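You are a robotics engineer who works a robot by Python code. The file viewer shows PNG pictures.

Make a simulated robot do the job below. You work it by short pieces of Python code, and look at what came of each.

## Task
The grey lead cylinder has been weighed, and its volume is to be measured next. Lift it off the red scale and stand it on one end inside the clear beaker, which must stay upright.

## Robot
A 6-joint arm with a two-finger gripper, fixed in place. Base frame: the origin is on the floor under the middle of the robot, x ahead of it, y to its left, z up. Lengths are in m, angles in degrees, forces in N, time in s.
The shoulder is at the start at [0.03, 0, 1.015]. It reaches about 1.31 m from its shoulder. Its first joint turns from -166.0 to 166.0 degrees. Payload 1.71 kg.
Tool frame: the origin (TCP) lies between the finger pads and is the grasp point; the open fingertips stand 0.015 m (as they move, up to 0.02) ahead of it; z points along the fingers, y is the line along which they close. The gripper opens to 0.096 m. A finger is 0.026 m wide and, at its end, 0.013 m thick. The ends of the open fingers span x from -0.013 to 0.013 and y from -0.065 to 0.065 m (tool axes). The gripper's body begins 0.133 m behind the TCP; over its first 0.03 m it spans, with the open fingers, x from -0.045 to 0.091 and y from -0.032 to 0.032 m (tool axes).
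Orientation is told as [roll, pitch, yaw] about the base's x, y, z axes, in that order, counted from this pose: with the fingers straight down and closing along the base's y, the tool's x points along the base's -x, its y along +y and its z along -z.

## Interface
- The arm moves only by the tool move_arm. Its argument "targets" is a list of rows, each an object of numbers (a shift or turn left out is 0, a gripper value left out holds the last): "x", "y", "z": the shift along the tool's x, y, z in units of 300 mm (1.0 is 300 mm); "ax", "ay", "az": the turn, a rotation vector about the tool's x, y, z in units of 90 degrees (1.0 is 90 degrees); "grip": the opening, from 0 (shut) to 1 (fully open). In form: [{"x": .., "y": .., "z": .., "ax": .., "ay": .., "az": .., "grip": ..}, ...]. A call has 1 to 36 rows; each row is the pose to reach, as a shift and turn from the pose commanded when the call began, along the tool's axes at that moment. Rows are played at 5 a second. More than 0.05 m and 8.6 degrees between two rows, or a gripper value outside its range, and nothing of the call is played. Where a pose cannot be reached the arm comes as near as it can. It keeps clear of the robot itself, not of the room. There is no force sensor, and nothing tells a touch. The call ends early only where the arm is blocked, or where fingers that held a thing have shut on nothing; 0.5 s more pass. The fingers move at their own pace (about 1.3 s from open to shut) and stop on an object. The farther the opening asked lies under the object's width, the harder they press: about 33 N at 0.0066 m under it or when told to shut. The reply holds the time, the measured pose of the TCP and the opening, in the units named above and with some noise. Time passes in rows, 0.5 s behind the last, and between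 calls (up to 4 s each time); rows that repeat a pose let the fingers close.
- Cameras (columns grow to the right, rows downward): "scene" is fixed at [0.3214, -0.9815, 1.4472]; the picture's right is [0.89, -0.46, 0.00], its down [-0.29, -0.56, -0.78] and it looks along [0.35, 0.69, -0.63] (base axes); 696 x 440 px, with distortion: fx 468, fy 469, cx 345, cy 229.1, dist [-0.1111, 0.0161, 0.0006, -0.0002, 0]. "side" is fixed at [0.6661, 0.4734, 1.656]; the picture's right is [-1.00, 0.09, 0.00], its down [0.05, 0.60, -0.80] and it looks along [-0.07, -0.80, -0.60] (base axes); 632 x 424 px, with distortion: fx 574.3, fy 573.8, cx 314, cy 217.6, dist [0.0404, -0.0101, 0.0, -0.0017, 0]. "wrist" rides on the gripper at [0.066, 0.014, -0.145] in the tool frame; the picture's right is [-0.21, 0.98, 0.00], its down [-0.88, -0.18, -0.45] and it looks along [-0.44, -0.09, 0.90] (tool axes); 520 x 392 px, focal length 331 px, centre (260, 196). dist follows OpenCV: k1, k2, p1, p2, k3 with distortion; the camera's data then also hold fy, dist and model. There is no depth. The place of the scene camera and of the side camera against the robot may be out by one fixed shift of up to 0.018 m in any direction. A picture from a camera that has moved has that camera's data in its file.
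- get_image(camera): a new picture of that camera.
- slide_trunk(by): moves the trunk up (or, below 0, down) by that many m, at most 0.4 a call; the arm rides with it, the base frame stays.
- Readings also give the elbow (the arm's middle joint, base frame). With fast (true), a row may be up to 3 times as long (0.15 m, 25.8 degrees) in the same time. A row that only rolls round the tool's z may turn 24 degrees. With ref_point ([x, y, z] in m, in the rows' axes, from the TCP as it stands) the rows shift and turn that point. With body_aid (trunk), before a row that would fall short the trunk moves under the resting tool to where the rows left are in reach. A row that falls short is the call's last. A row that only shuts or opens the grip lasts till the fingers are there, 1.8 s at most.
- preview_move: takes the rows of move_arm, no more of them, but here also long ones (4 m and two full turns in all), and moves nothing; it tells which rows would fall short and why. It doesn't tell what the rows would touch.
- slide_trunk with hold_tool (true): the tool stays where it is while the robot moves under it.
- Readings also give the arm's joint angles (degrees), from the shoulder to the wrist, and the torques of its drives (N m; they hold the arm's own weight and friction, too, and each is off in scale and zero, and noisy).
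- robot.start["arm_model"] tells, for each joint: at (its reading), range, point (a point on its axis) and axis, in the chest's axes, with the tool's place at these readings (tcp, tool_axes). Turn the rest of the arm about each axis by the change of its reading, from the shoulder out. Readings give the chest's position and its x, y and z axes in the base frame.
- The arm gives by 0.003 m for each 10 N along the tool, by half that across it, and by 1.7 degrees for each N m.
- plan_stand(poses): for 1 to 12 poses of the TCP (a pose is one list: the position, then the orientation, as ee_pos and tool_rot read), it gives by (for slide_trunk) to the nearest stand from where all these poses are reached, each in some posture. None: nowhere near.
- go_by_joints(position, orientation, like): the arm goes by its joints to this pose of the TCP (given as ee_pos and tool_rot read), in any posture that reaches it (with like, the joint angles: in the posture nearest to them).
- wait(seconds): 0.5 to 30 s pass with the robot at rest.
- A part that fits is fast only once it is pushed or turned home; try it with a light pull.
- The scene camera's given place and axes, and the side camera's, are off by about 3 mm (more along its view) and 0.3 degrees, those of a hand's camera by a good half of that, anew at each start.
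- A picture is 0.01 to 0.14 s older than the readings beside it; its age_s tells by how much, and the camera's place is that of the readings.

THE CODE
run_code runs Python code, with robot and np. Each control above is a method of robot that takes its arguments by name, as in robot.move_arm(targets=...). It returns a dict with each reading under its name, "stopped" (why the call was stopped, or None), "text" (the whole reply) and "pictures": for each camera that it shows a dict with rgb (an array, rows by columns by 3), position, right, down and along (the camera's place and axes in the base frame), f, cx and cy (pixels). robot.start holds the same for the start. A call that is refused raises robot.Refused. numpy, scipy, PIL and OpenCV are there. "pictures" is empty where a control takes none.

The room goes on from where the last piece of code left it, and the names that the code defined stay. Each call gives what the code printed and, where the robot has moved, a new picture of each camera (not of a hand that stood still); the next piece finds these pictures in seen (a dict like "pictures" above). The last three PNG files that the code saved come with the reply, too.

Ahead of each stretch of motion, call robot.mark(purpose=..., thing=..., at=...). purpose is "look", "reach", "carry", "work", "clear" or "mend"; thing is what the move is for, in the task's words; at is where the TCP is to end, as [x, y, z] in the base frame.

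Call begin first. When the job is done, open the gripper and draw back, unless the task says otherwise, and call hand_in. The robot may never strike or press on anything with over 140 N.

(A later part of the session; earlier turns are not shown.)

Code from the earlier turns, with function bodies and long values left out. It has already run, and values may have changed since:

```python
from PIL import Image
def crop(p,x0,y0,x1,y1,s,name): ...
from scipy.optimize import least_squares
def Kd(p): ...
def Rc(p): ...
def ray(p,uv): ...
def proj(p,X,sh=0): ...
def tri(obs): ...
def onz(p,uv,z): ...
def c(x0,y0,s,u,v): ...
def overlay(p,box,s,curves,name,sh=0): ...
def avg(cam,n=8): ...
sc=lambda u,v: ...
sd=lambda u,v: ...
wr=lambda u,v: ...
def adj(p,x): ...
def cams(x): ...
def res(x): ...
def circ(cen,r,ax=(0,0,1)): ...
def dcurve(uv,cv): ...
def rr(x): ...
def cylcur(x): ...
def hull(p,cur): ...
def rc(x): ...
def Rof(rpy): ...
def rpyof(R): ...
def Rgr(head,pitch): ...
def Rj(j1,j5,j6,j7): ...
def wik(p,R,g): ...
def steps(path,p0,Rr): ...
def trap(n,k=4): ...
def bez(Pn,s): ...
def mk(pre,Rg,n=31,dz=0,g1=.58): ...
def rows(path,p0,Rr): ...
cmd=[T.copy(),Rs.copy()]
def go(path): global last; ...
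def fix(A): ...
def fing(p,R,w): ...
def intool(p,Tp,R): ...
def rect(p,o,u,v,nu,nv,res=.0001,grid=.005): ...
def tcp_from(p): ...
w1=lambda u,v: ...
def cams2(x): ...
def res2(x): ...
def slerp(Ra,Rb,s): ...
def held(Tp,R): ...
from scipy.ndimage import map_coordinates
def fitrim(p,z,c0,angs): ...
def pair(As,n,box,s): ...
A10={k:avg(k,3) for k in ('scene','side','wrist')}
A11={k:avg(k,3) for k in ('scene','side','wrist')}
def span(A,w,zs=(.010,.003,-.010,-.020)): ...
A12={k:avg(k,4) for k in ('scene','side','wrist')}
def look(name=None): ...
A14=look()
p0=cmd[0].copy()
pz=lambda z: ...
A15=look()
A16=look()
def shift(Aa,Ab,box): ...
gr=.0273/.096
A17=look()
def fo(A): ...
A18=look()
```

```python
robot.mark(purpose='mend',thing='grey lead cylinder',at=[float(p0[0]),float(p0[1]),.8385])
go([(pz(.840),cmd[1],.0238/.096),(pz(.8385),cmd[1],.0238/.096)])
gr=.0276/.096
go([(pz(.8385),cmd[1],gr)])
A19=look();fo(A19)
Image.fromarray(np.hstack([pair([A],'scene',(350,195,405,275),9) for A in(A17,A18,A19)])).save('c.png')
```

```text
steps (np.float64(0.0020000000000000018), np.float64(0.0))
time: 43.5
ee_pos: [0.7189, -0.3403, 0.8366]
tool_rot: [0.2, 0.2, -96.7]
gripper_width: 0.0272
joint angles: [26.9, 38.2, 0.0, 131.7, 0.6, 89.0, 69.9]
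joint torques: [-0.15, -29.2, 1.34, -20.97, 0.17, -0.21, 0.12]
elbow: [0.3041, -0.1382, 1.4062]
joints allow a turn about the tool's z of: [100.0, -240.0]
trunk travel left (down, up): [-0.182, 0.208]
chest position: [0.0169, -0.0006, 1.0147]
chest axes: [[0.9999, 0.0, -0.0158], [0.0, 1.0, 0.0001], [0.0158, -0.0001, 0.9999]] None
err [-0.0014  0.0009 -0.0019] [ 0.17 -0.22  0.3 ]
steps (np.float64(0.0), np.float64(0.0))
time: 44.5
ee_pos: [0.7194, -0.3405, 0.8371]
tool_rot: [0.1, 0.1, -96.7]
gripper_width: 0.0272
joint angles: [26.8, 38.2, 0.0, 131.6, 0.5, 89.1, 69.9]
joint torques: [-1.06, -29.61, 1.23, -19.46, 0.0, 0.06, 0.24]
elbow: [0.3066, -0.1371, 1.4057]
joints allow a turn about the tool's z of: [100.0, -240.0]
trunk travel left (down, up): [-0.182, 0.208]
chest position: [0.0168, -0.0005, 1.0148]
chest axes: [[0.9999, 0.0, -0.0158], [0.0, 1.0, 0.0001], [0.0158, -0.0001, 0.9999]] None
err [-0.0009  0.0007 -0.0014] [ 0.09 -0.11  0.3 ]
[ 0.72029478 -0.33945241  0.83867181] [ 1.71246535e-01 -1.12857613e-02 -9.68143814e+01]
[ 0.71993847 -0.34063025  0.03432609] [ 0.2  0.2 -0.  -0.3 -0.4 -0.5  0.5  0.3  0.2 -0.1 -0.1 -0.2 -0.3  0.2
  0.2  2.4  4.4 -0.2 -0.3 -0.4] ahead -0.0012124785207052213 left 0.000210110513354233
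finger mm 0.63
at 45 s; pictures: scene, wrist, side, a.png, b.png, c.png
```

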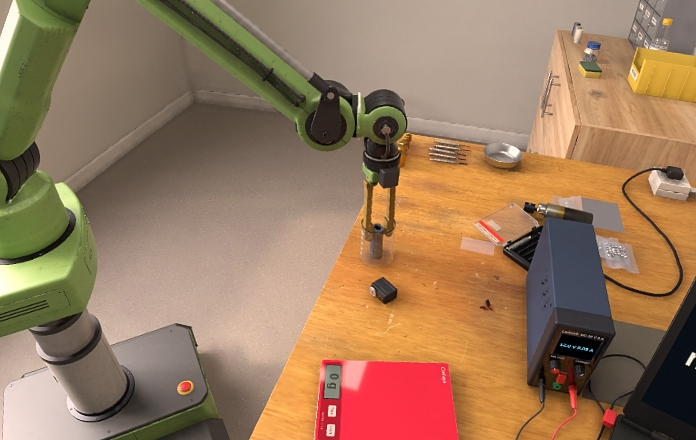

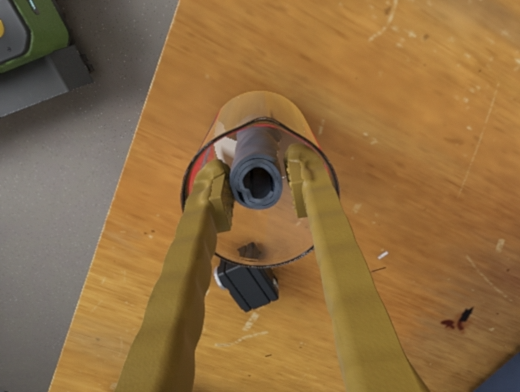

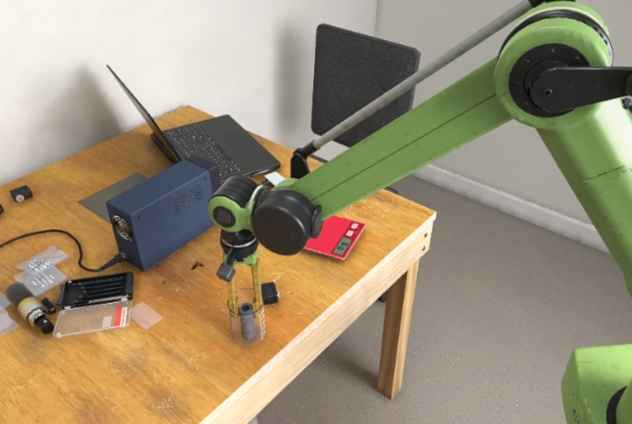

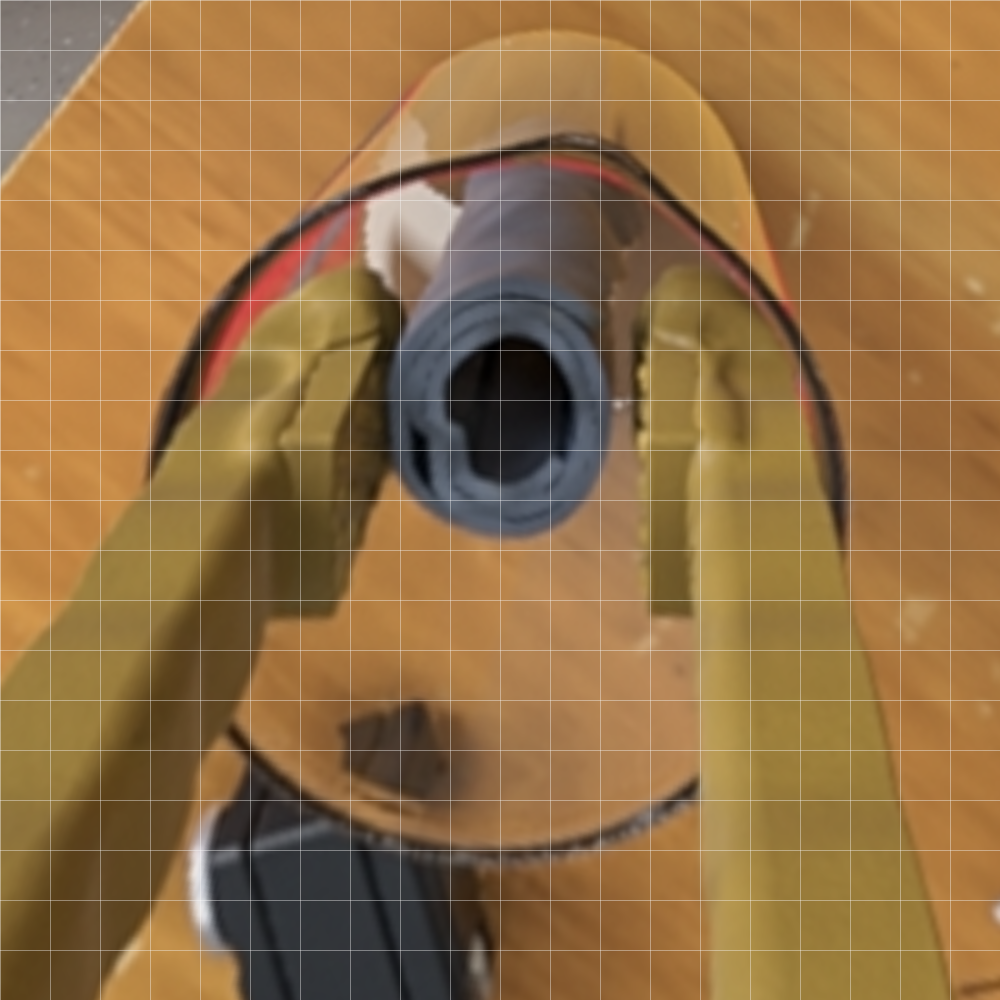

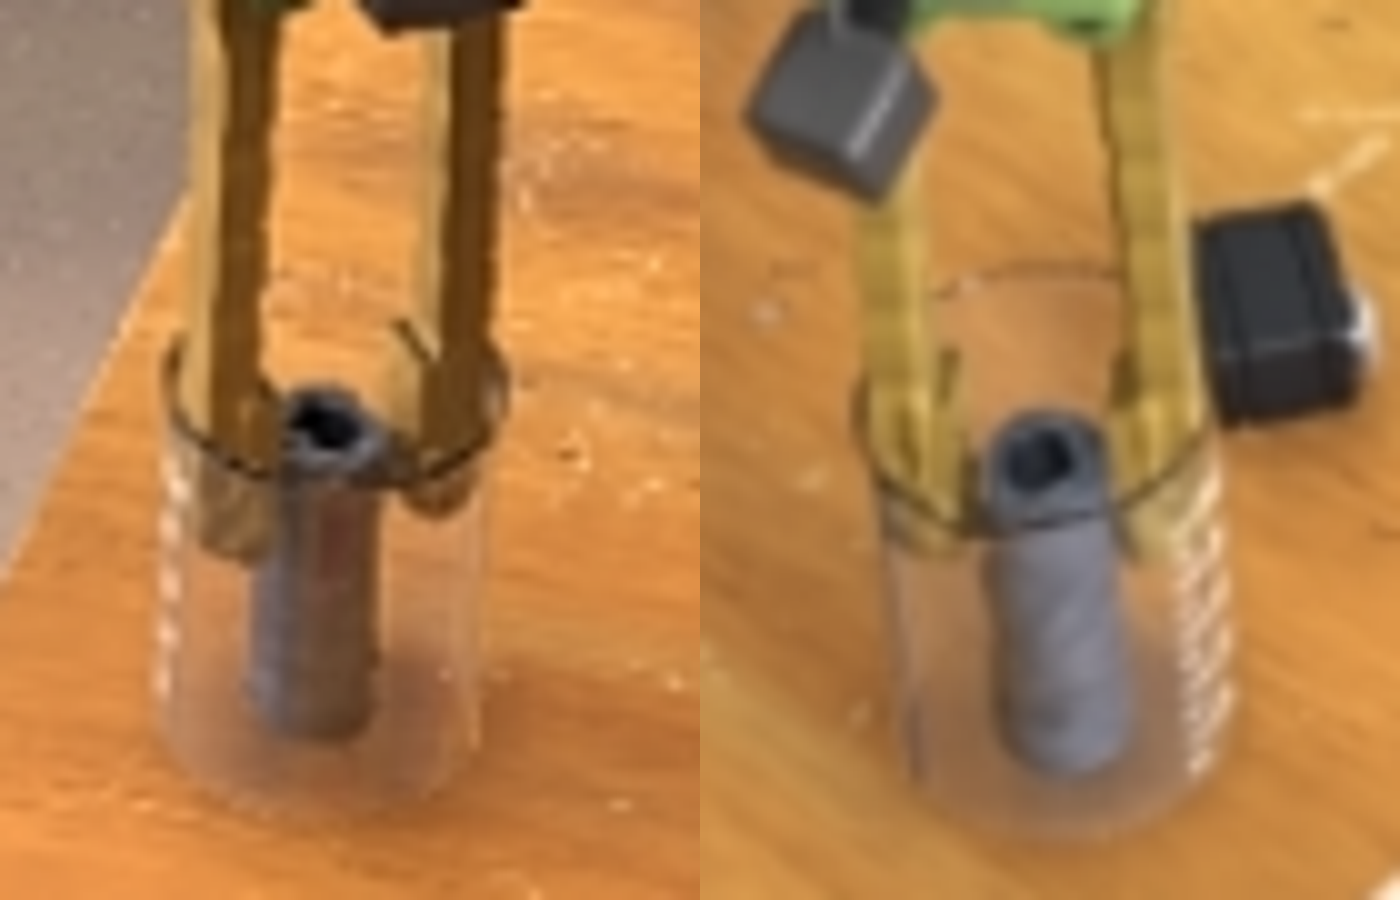

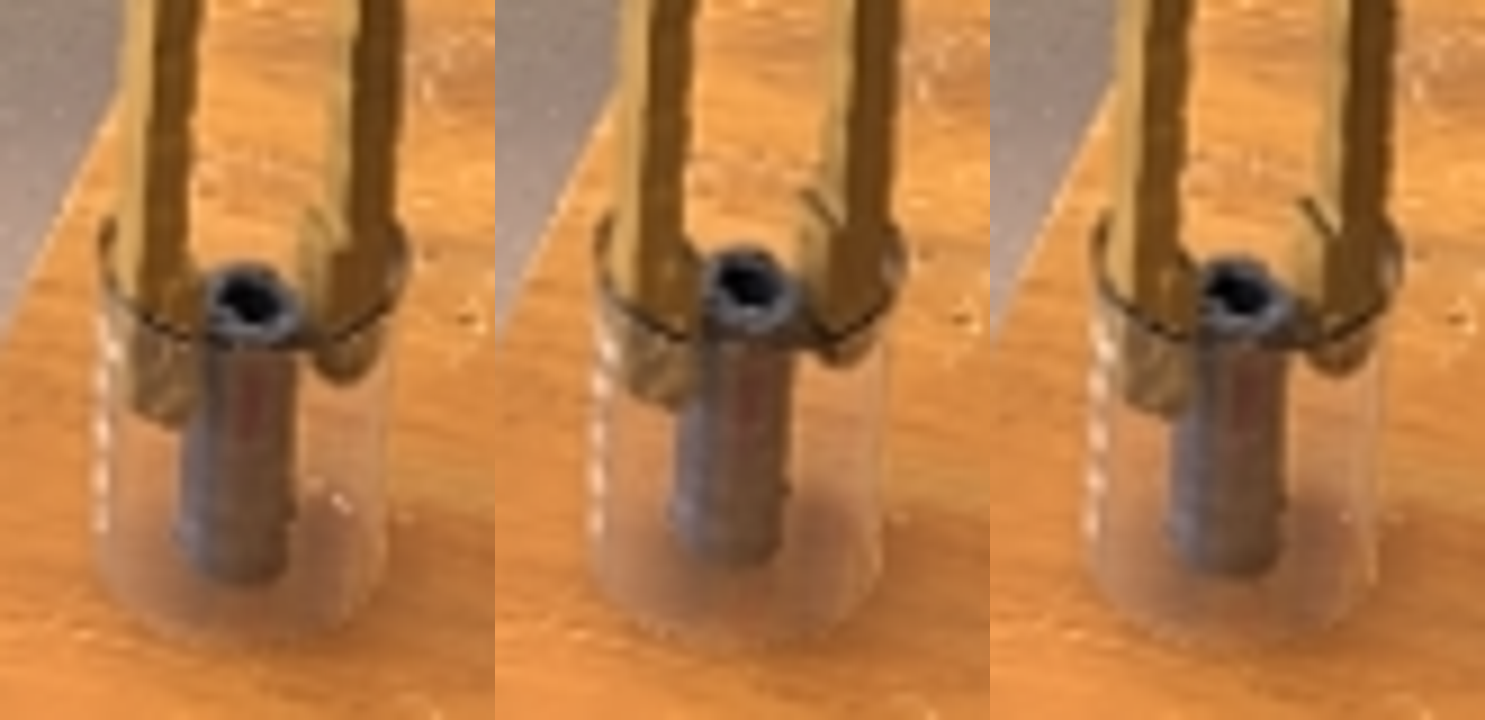

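```python
robot.mark(purpose='clear',thing='grey lead cylinder',at=[float(p0[0]),float(p0[1]),.97])
go([(pz(z),cmd[1],gr) for z in(.840,.842,.844,.8455)])
A20=look();fo(A20)
Image.fromarray(np.hstack([pair([A],'scene',(345,185,415,275),10) for A in(A19,A20)])).save('c.png')
```

```text
steps (np.float64(0.0020000000000000018), np.float64(0.0))
time: 45.9
ee_pos: [0.7204, -0.3406, 0.8441]
tool_rot: [0.1, 0.1, -96.7]
gripper_width: 0.0266
joint angles: [26.9, 37.6, 0.0, 131.0, 0.5, 89.1, 69.9]
joint torques: [0.24, -29.04, 0.88, -19.47, -0.01, 0.09, 0.34]
elbow: [0.301, -0.1388, 1.407]
joints allow a turn about the tool's z of: [100.0, -240.0]
trunk travel left (down, up): [-0.182, 0.208]
chest position: [0.0169, -0.0005, 1.0147]
chest axes: [[0.9999, 0.0, -0.0158], [0.0, 1.0, 0.0001], [0.0158, -0.0001, 0.9999]]
stopped in row 4: the held thing left the tool; the commanded pose is now the measured one stopped in row 4: the held thing left the tool; the commanded pose is now the measured one
err [ 0.0001  0.0006 -0.0014] [ 0.09 -0.11  0.3 ]
[ 0.72015275 -0.33989313  0.84430541] [  0.16387232   0.13502711 -96.78506489]
[ 0.72049453 -0.34009499  0.03398698] [ 0.2  0.2 -0.1 -0.2 -0.3 -0.3  0.4  0.3  0.1  0.  -0.  -0.3 -0.4  0.3
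  0.2  2.2  3.2 -0.3 -0.2 -0.4] ahead -0.00015869946824525737 left -0.0003638372904384511
finger mm -0.04
at 46 s; pictures: scene, wrist, side, a.png, b.png, c.png
```

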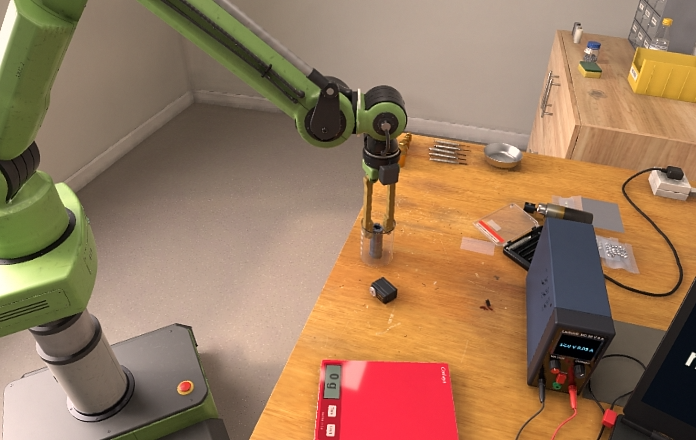

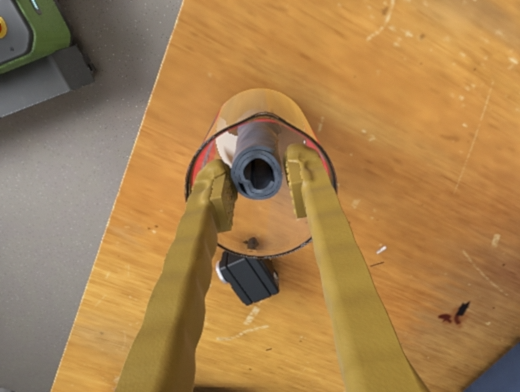

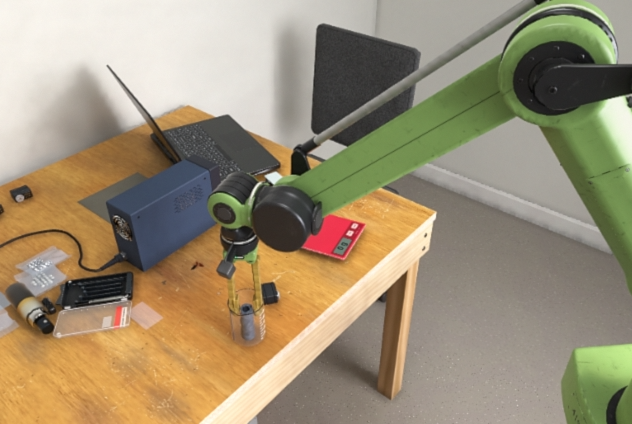

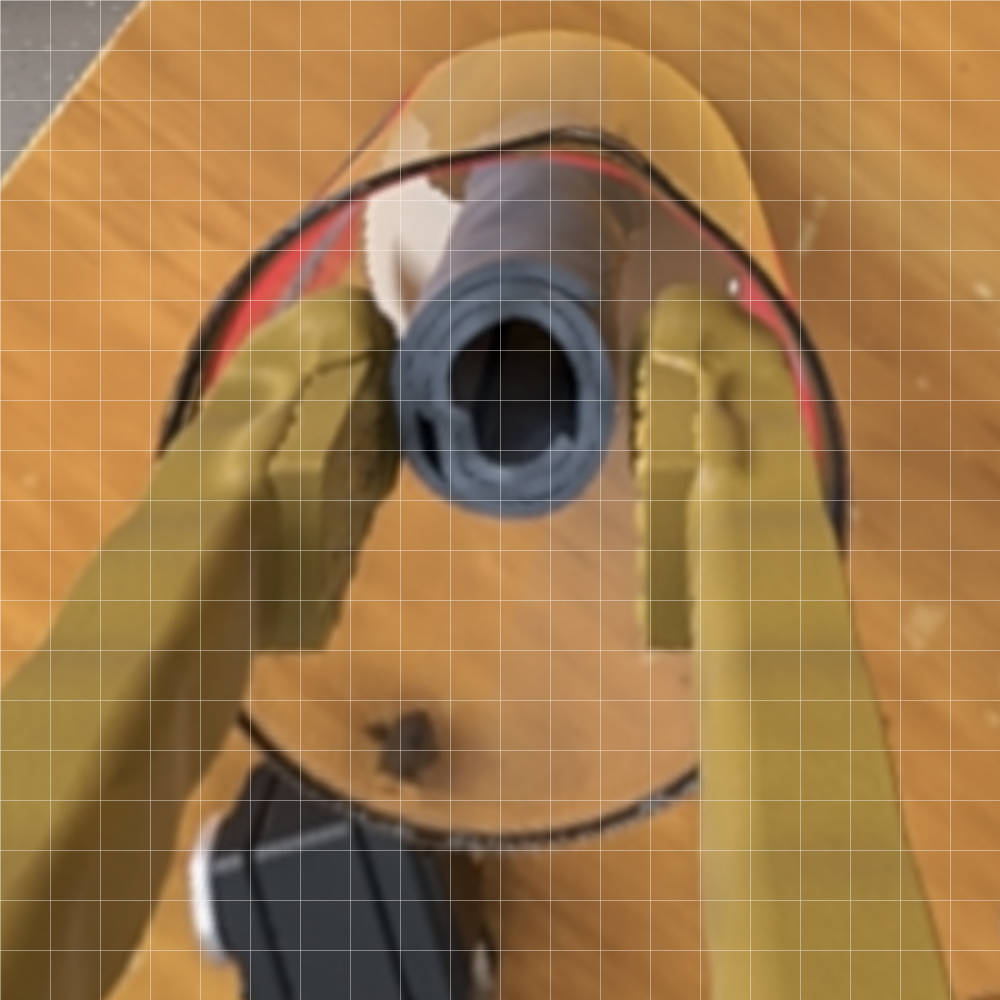

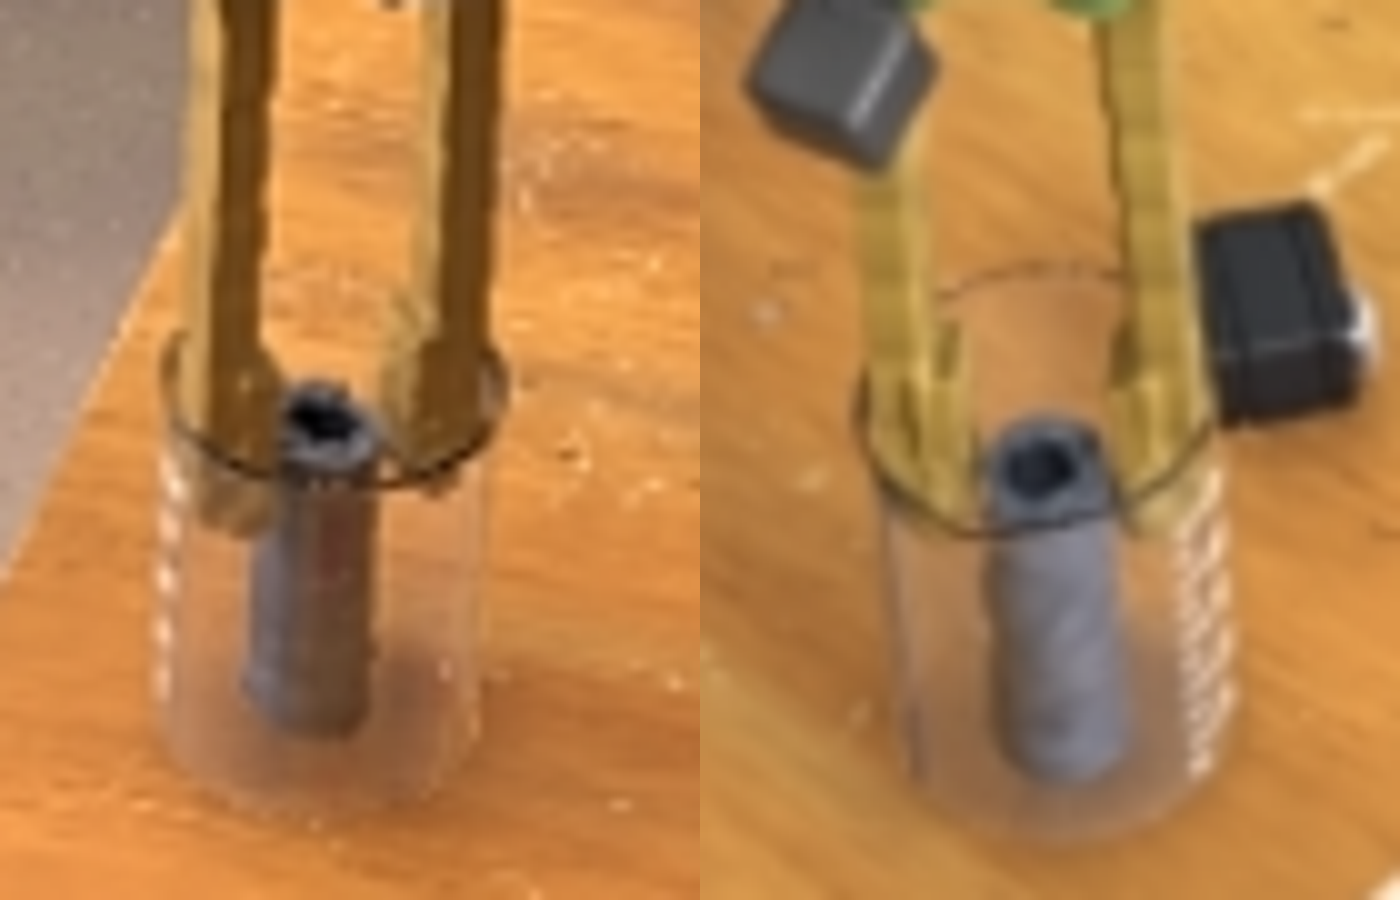

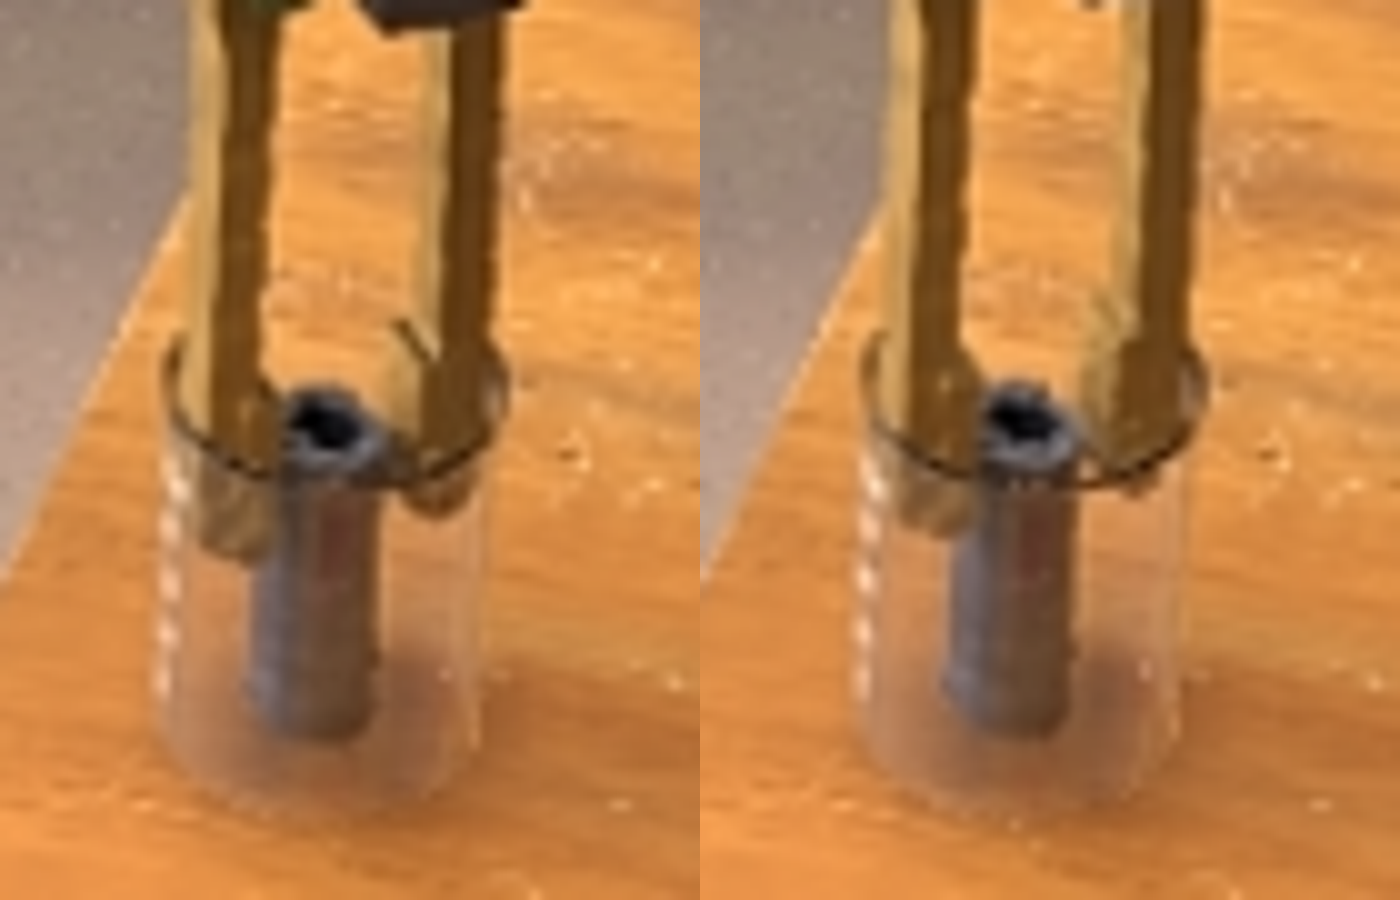

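```python
cmd[0]=np.array(last['ee_pos']);cmd[1]=Rof(last['tool_rot']);p0=cmd[0].copy()
go([(pz(z),cmd[1],None) for z in(.846,.8485,.851,.854,.857)])
A21=look();fo(A21)
```

```text
steps (np.float64(0.0030000000000000027), np.float64(0.0))
time: 47.1
ee_pos: [0.7189, -0.3396, 0.857]
tool_rot: [0.1, 0.1, -96.7]
gripper_width: 0.0258
joint angles: [26.9, 36.6, 0.0, 129.7, 0.5, 89.1, 69.9]
joint torques: [-0.66, -29.26, 1.01, -19.67, 0.09, 0.14, 0.17]
elbow: [0.2933, -0.1346, 1.418]
joints allow a turn about the tool's z of: [100.0, -240.0]
trunk travel left (down, up): [-0.182, 0.208]
chest position: [0.0168, -0.0005, 1.0148]
chest axes: [[0.9999, 0.0, -0.0158], [0.0, 1.0, 0.0], [0.0158, 0.0, 0.9999]] None
err [-0.0015  0.001   0.    ] [0. 0. 0.]
[ 0.71876027 -0.34013316  0.85796608] [ 3.04489196e-01  5.35049386e-02 -9.68044412e+01]
[ 0.71909194 -0.34077891  0.03414186] [-0.  -0.1 -0.1 -0.2 -0.3  0.8  0.4  0.2  0.1  0.1  0.  -0.1 -0.3  0.2
  2.4  4.2 -0.  -0.1 -0.3 -0.3] ahead -0.0006005187512219495 left -0.0004078990194264811
finger mm -0.18
at 47 s; pictures: scene, wrist, side, a.png, b.png
```

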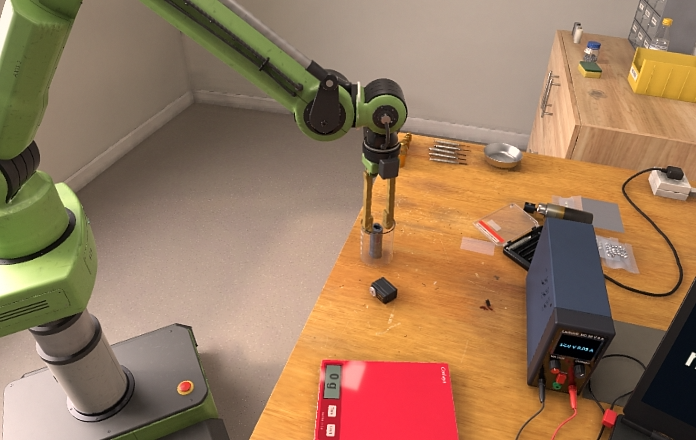

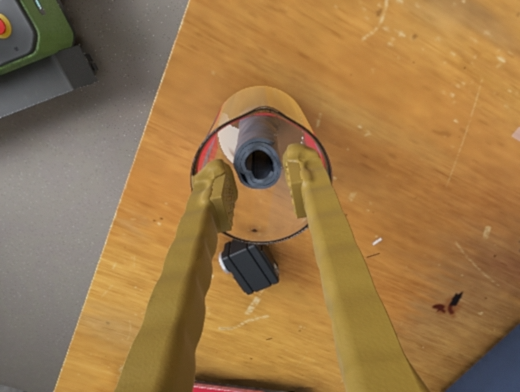

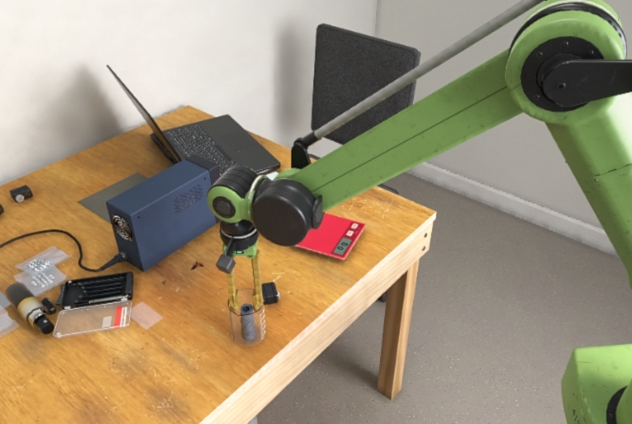

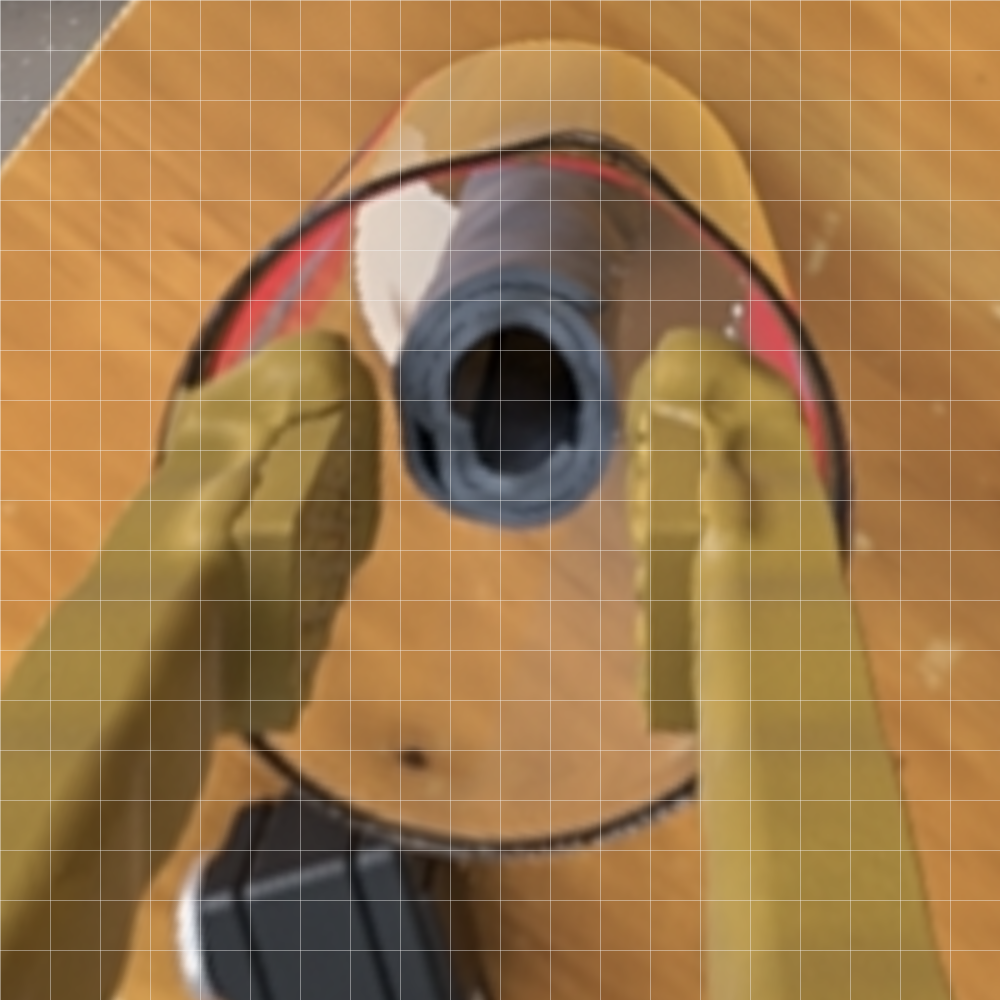

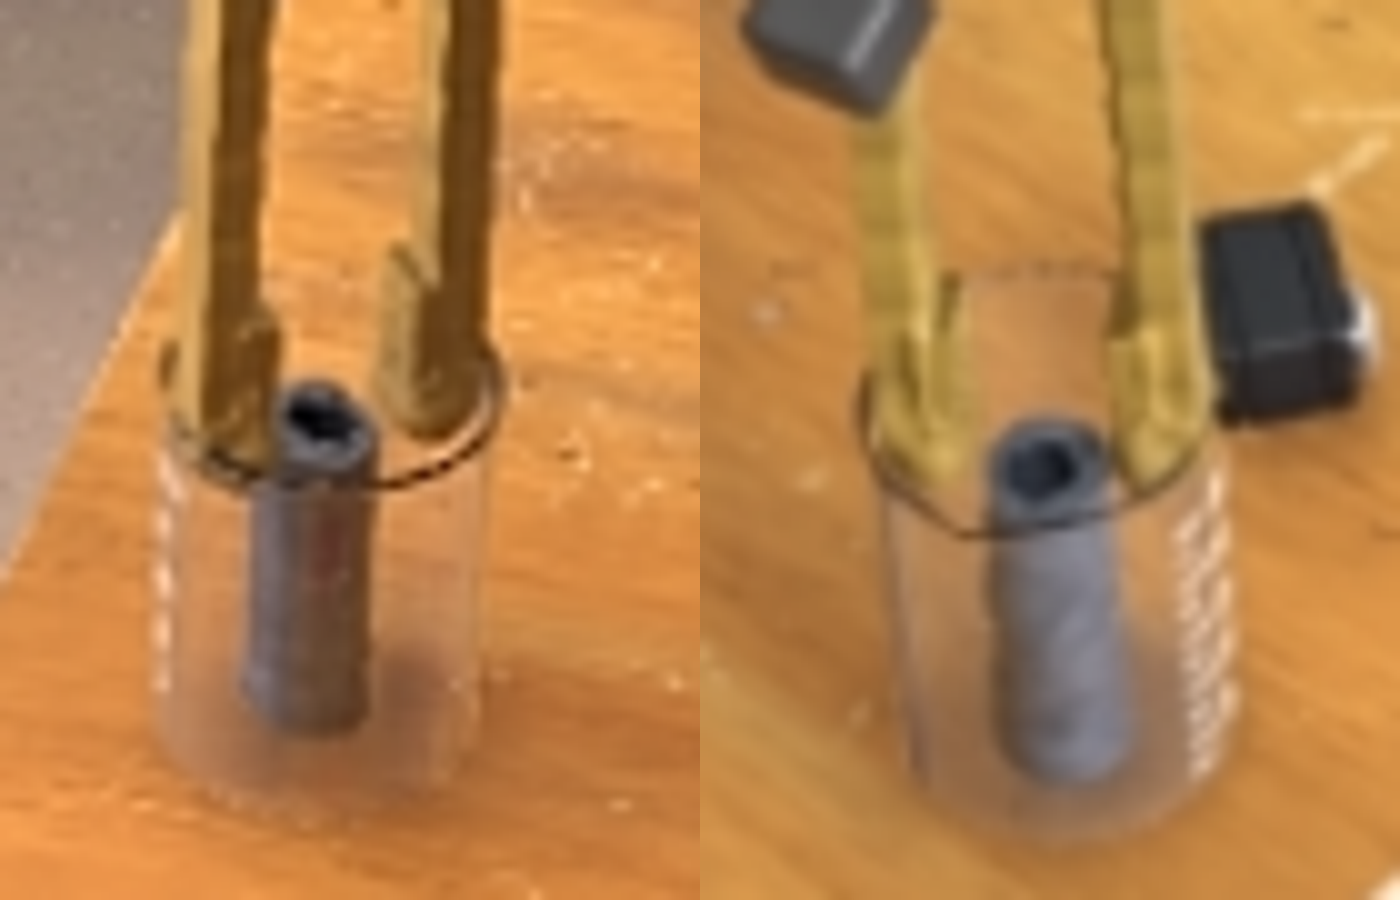

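```python
robot.mark(purpose='clear',thing='grey lead cylinder',at=[float(p0[0]),float(p0[1]),1.0])
zs=[.861,.866,.873,.882,.895,.912,.932,.952,.971,.986,.996,1.0]
gs=[None]*5+[.4,.55,.7,.85,1.,1.,1.]
go([(pz(z),cmd[1],g) for z,g in zip(zs,gs)])
A22={k:avg(k,3) for k in ('scene','side','wrist')}
Image.fromarray(np.hstack([pair([A22],'scene',(345,185,415,275),10),pair([A22],'side',(212,262,282,352),10)])).save('b.png')
```

```text
steps (np.float64(0.020000000000000018), np.float64(0.0))
time: 49.8
ee_pos: [0.7195, -0.3393, 1.001]
tool_rot: [0.0, 0.0, -96.8]
gripper_width: 0.0961
joint angles: [26.8, 27.7, 0.0, 114.7, 0.4, 89.2, 70.0]
joint torques: [-0.63, -26.7, 1.34, -23.23, 0.0, -0.22, 0.18]
elbow: [0.2377, -0.1059, 1.4574]
joints allow a turn about the tool's z of: [100.0, -240.0]
trunk travel left (down, up): [-0.182, 0.208]
chest position: [0.0167, -0.0004, 1.0147]
chest axes: [[0.9999, 0.0, -0.0157], [0.0, 1.0, -0.0001], [0.0157, 0.0001, 0.9999]] None
err [-0.0009  0.0013  0.001 ] [-0.09  0.11 -0.1 ]
at 50 s; pictures: scene, wrist, side, b.png
```

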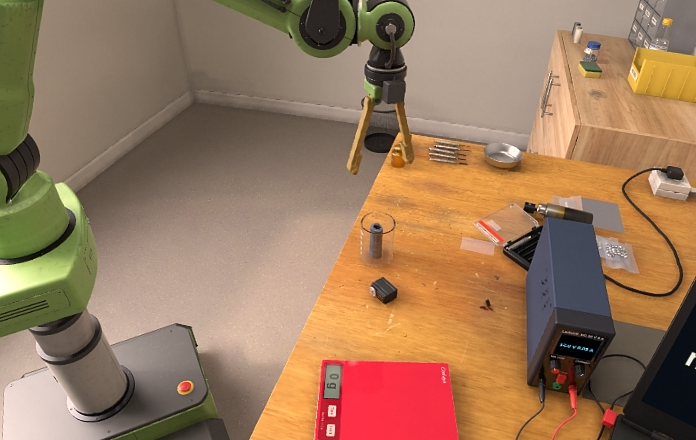

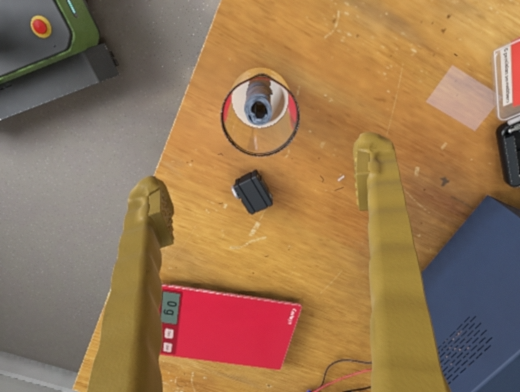

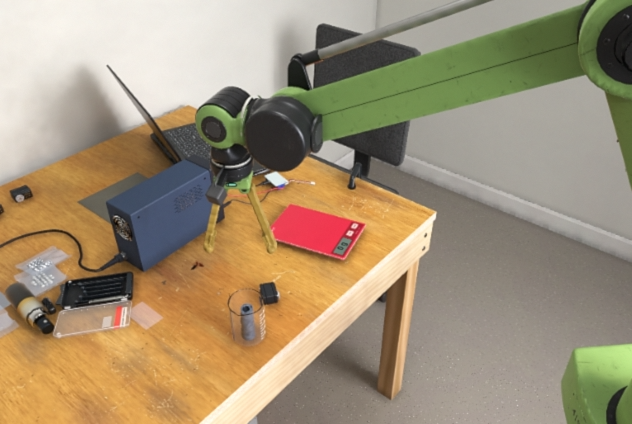

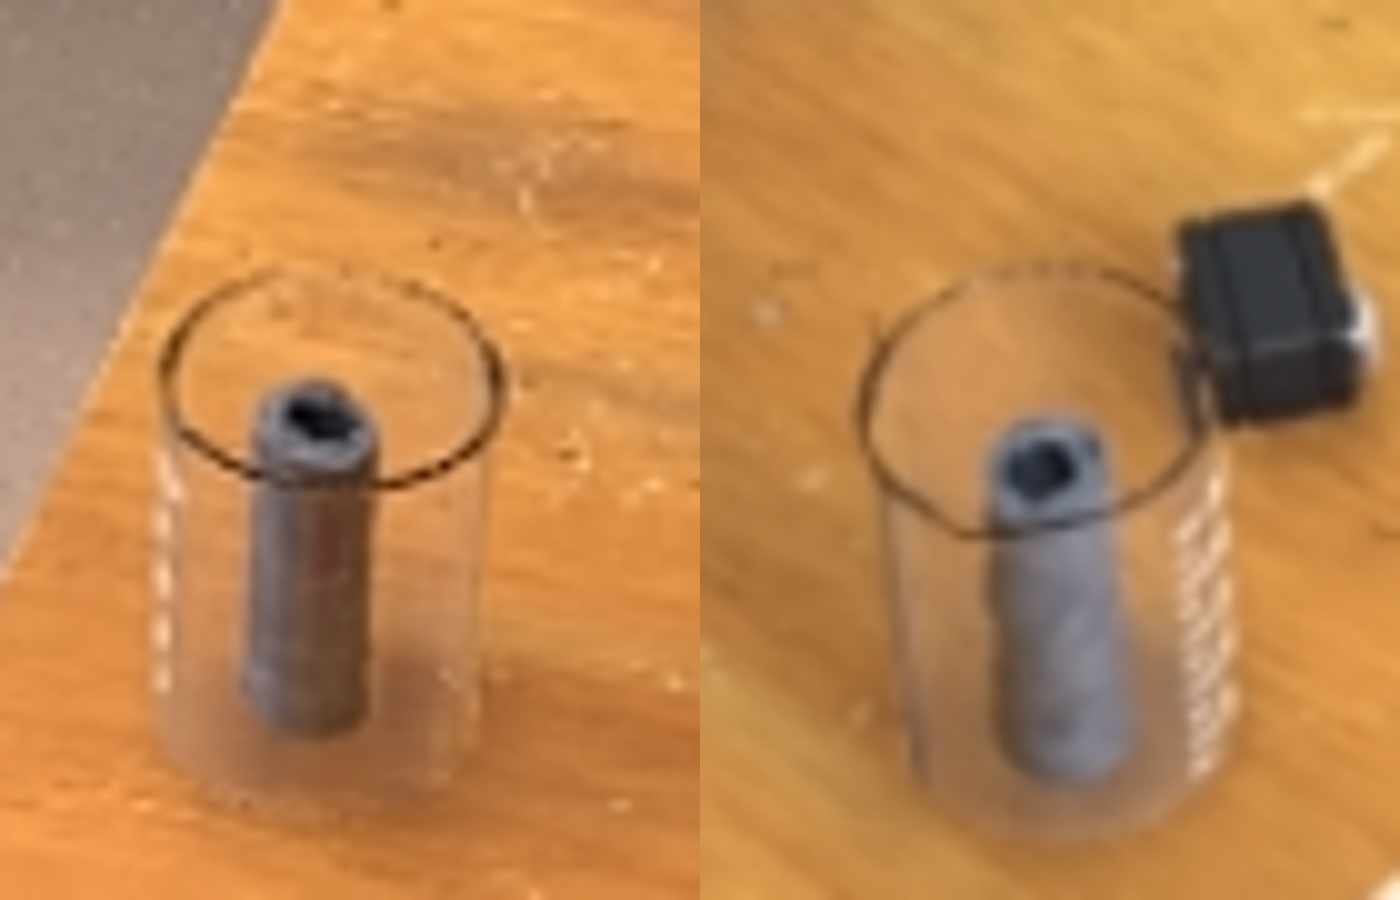

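Request:
hand_in()

```text
Handed in.
```

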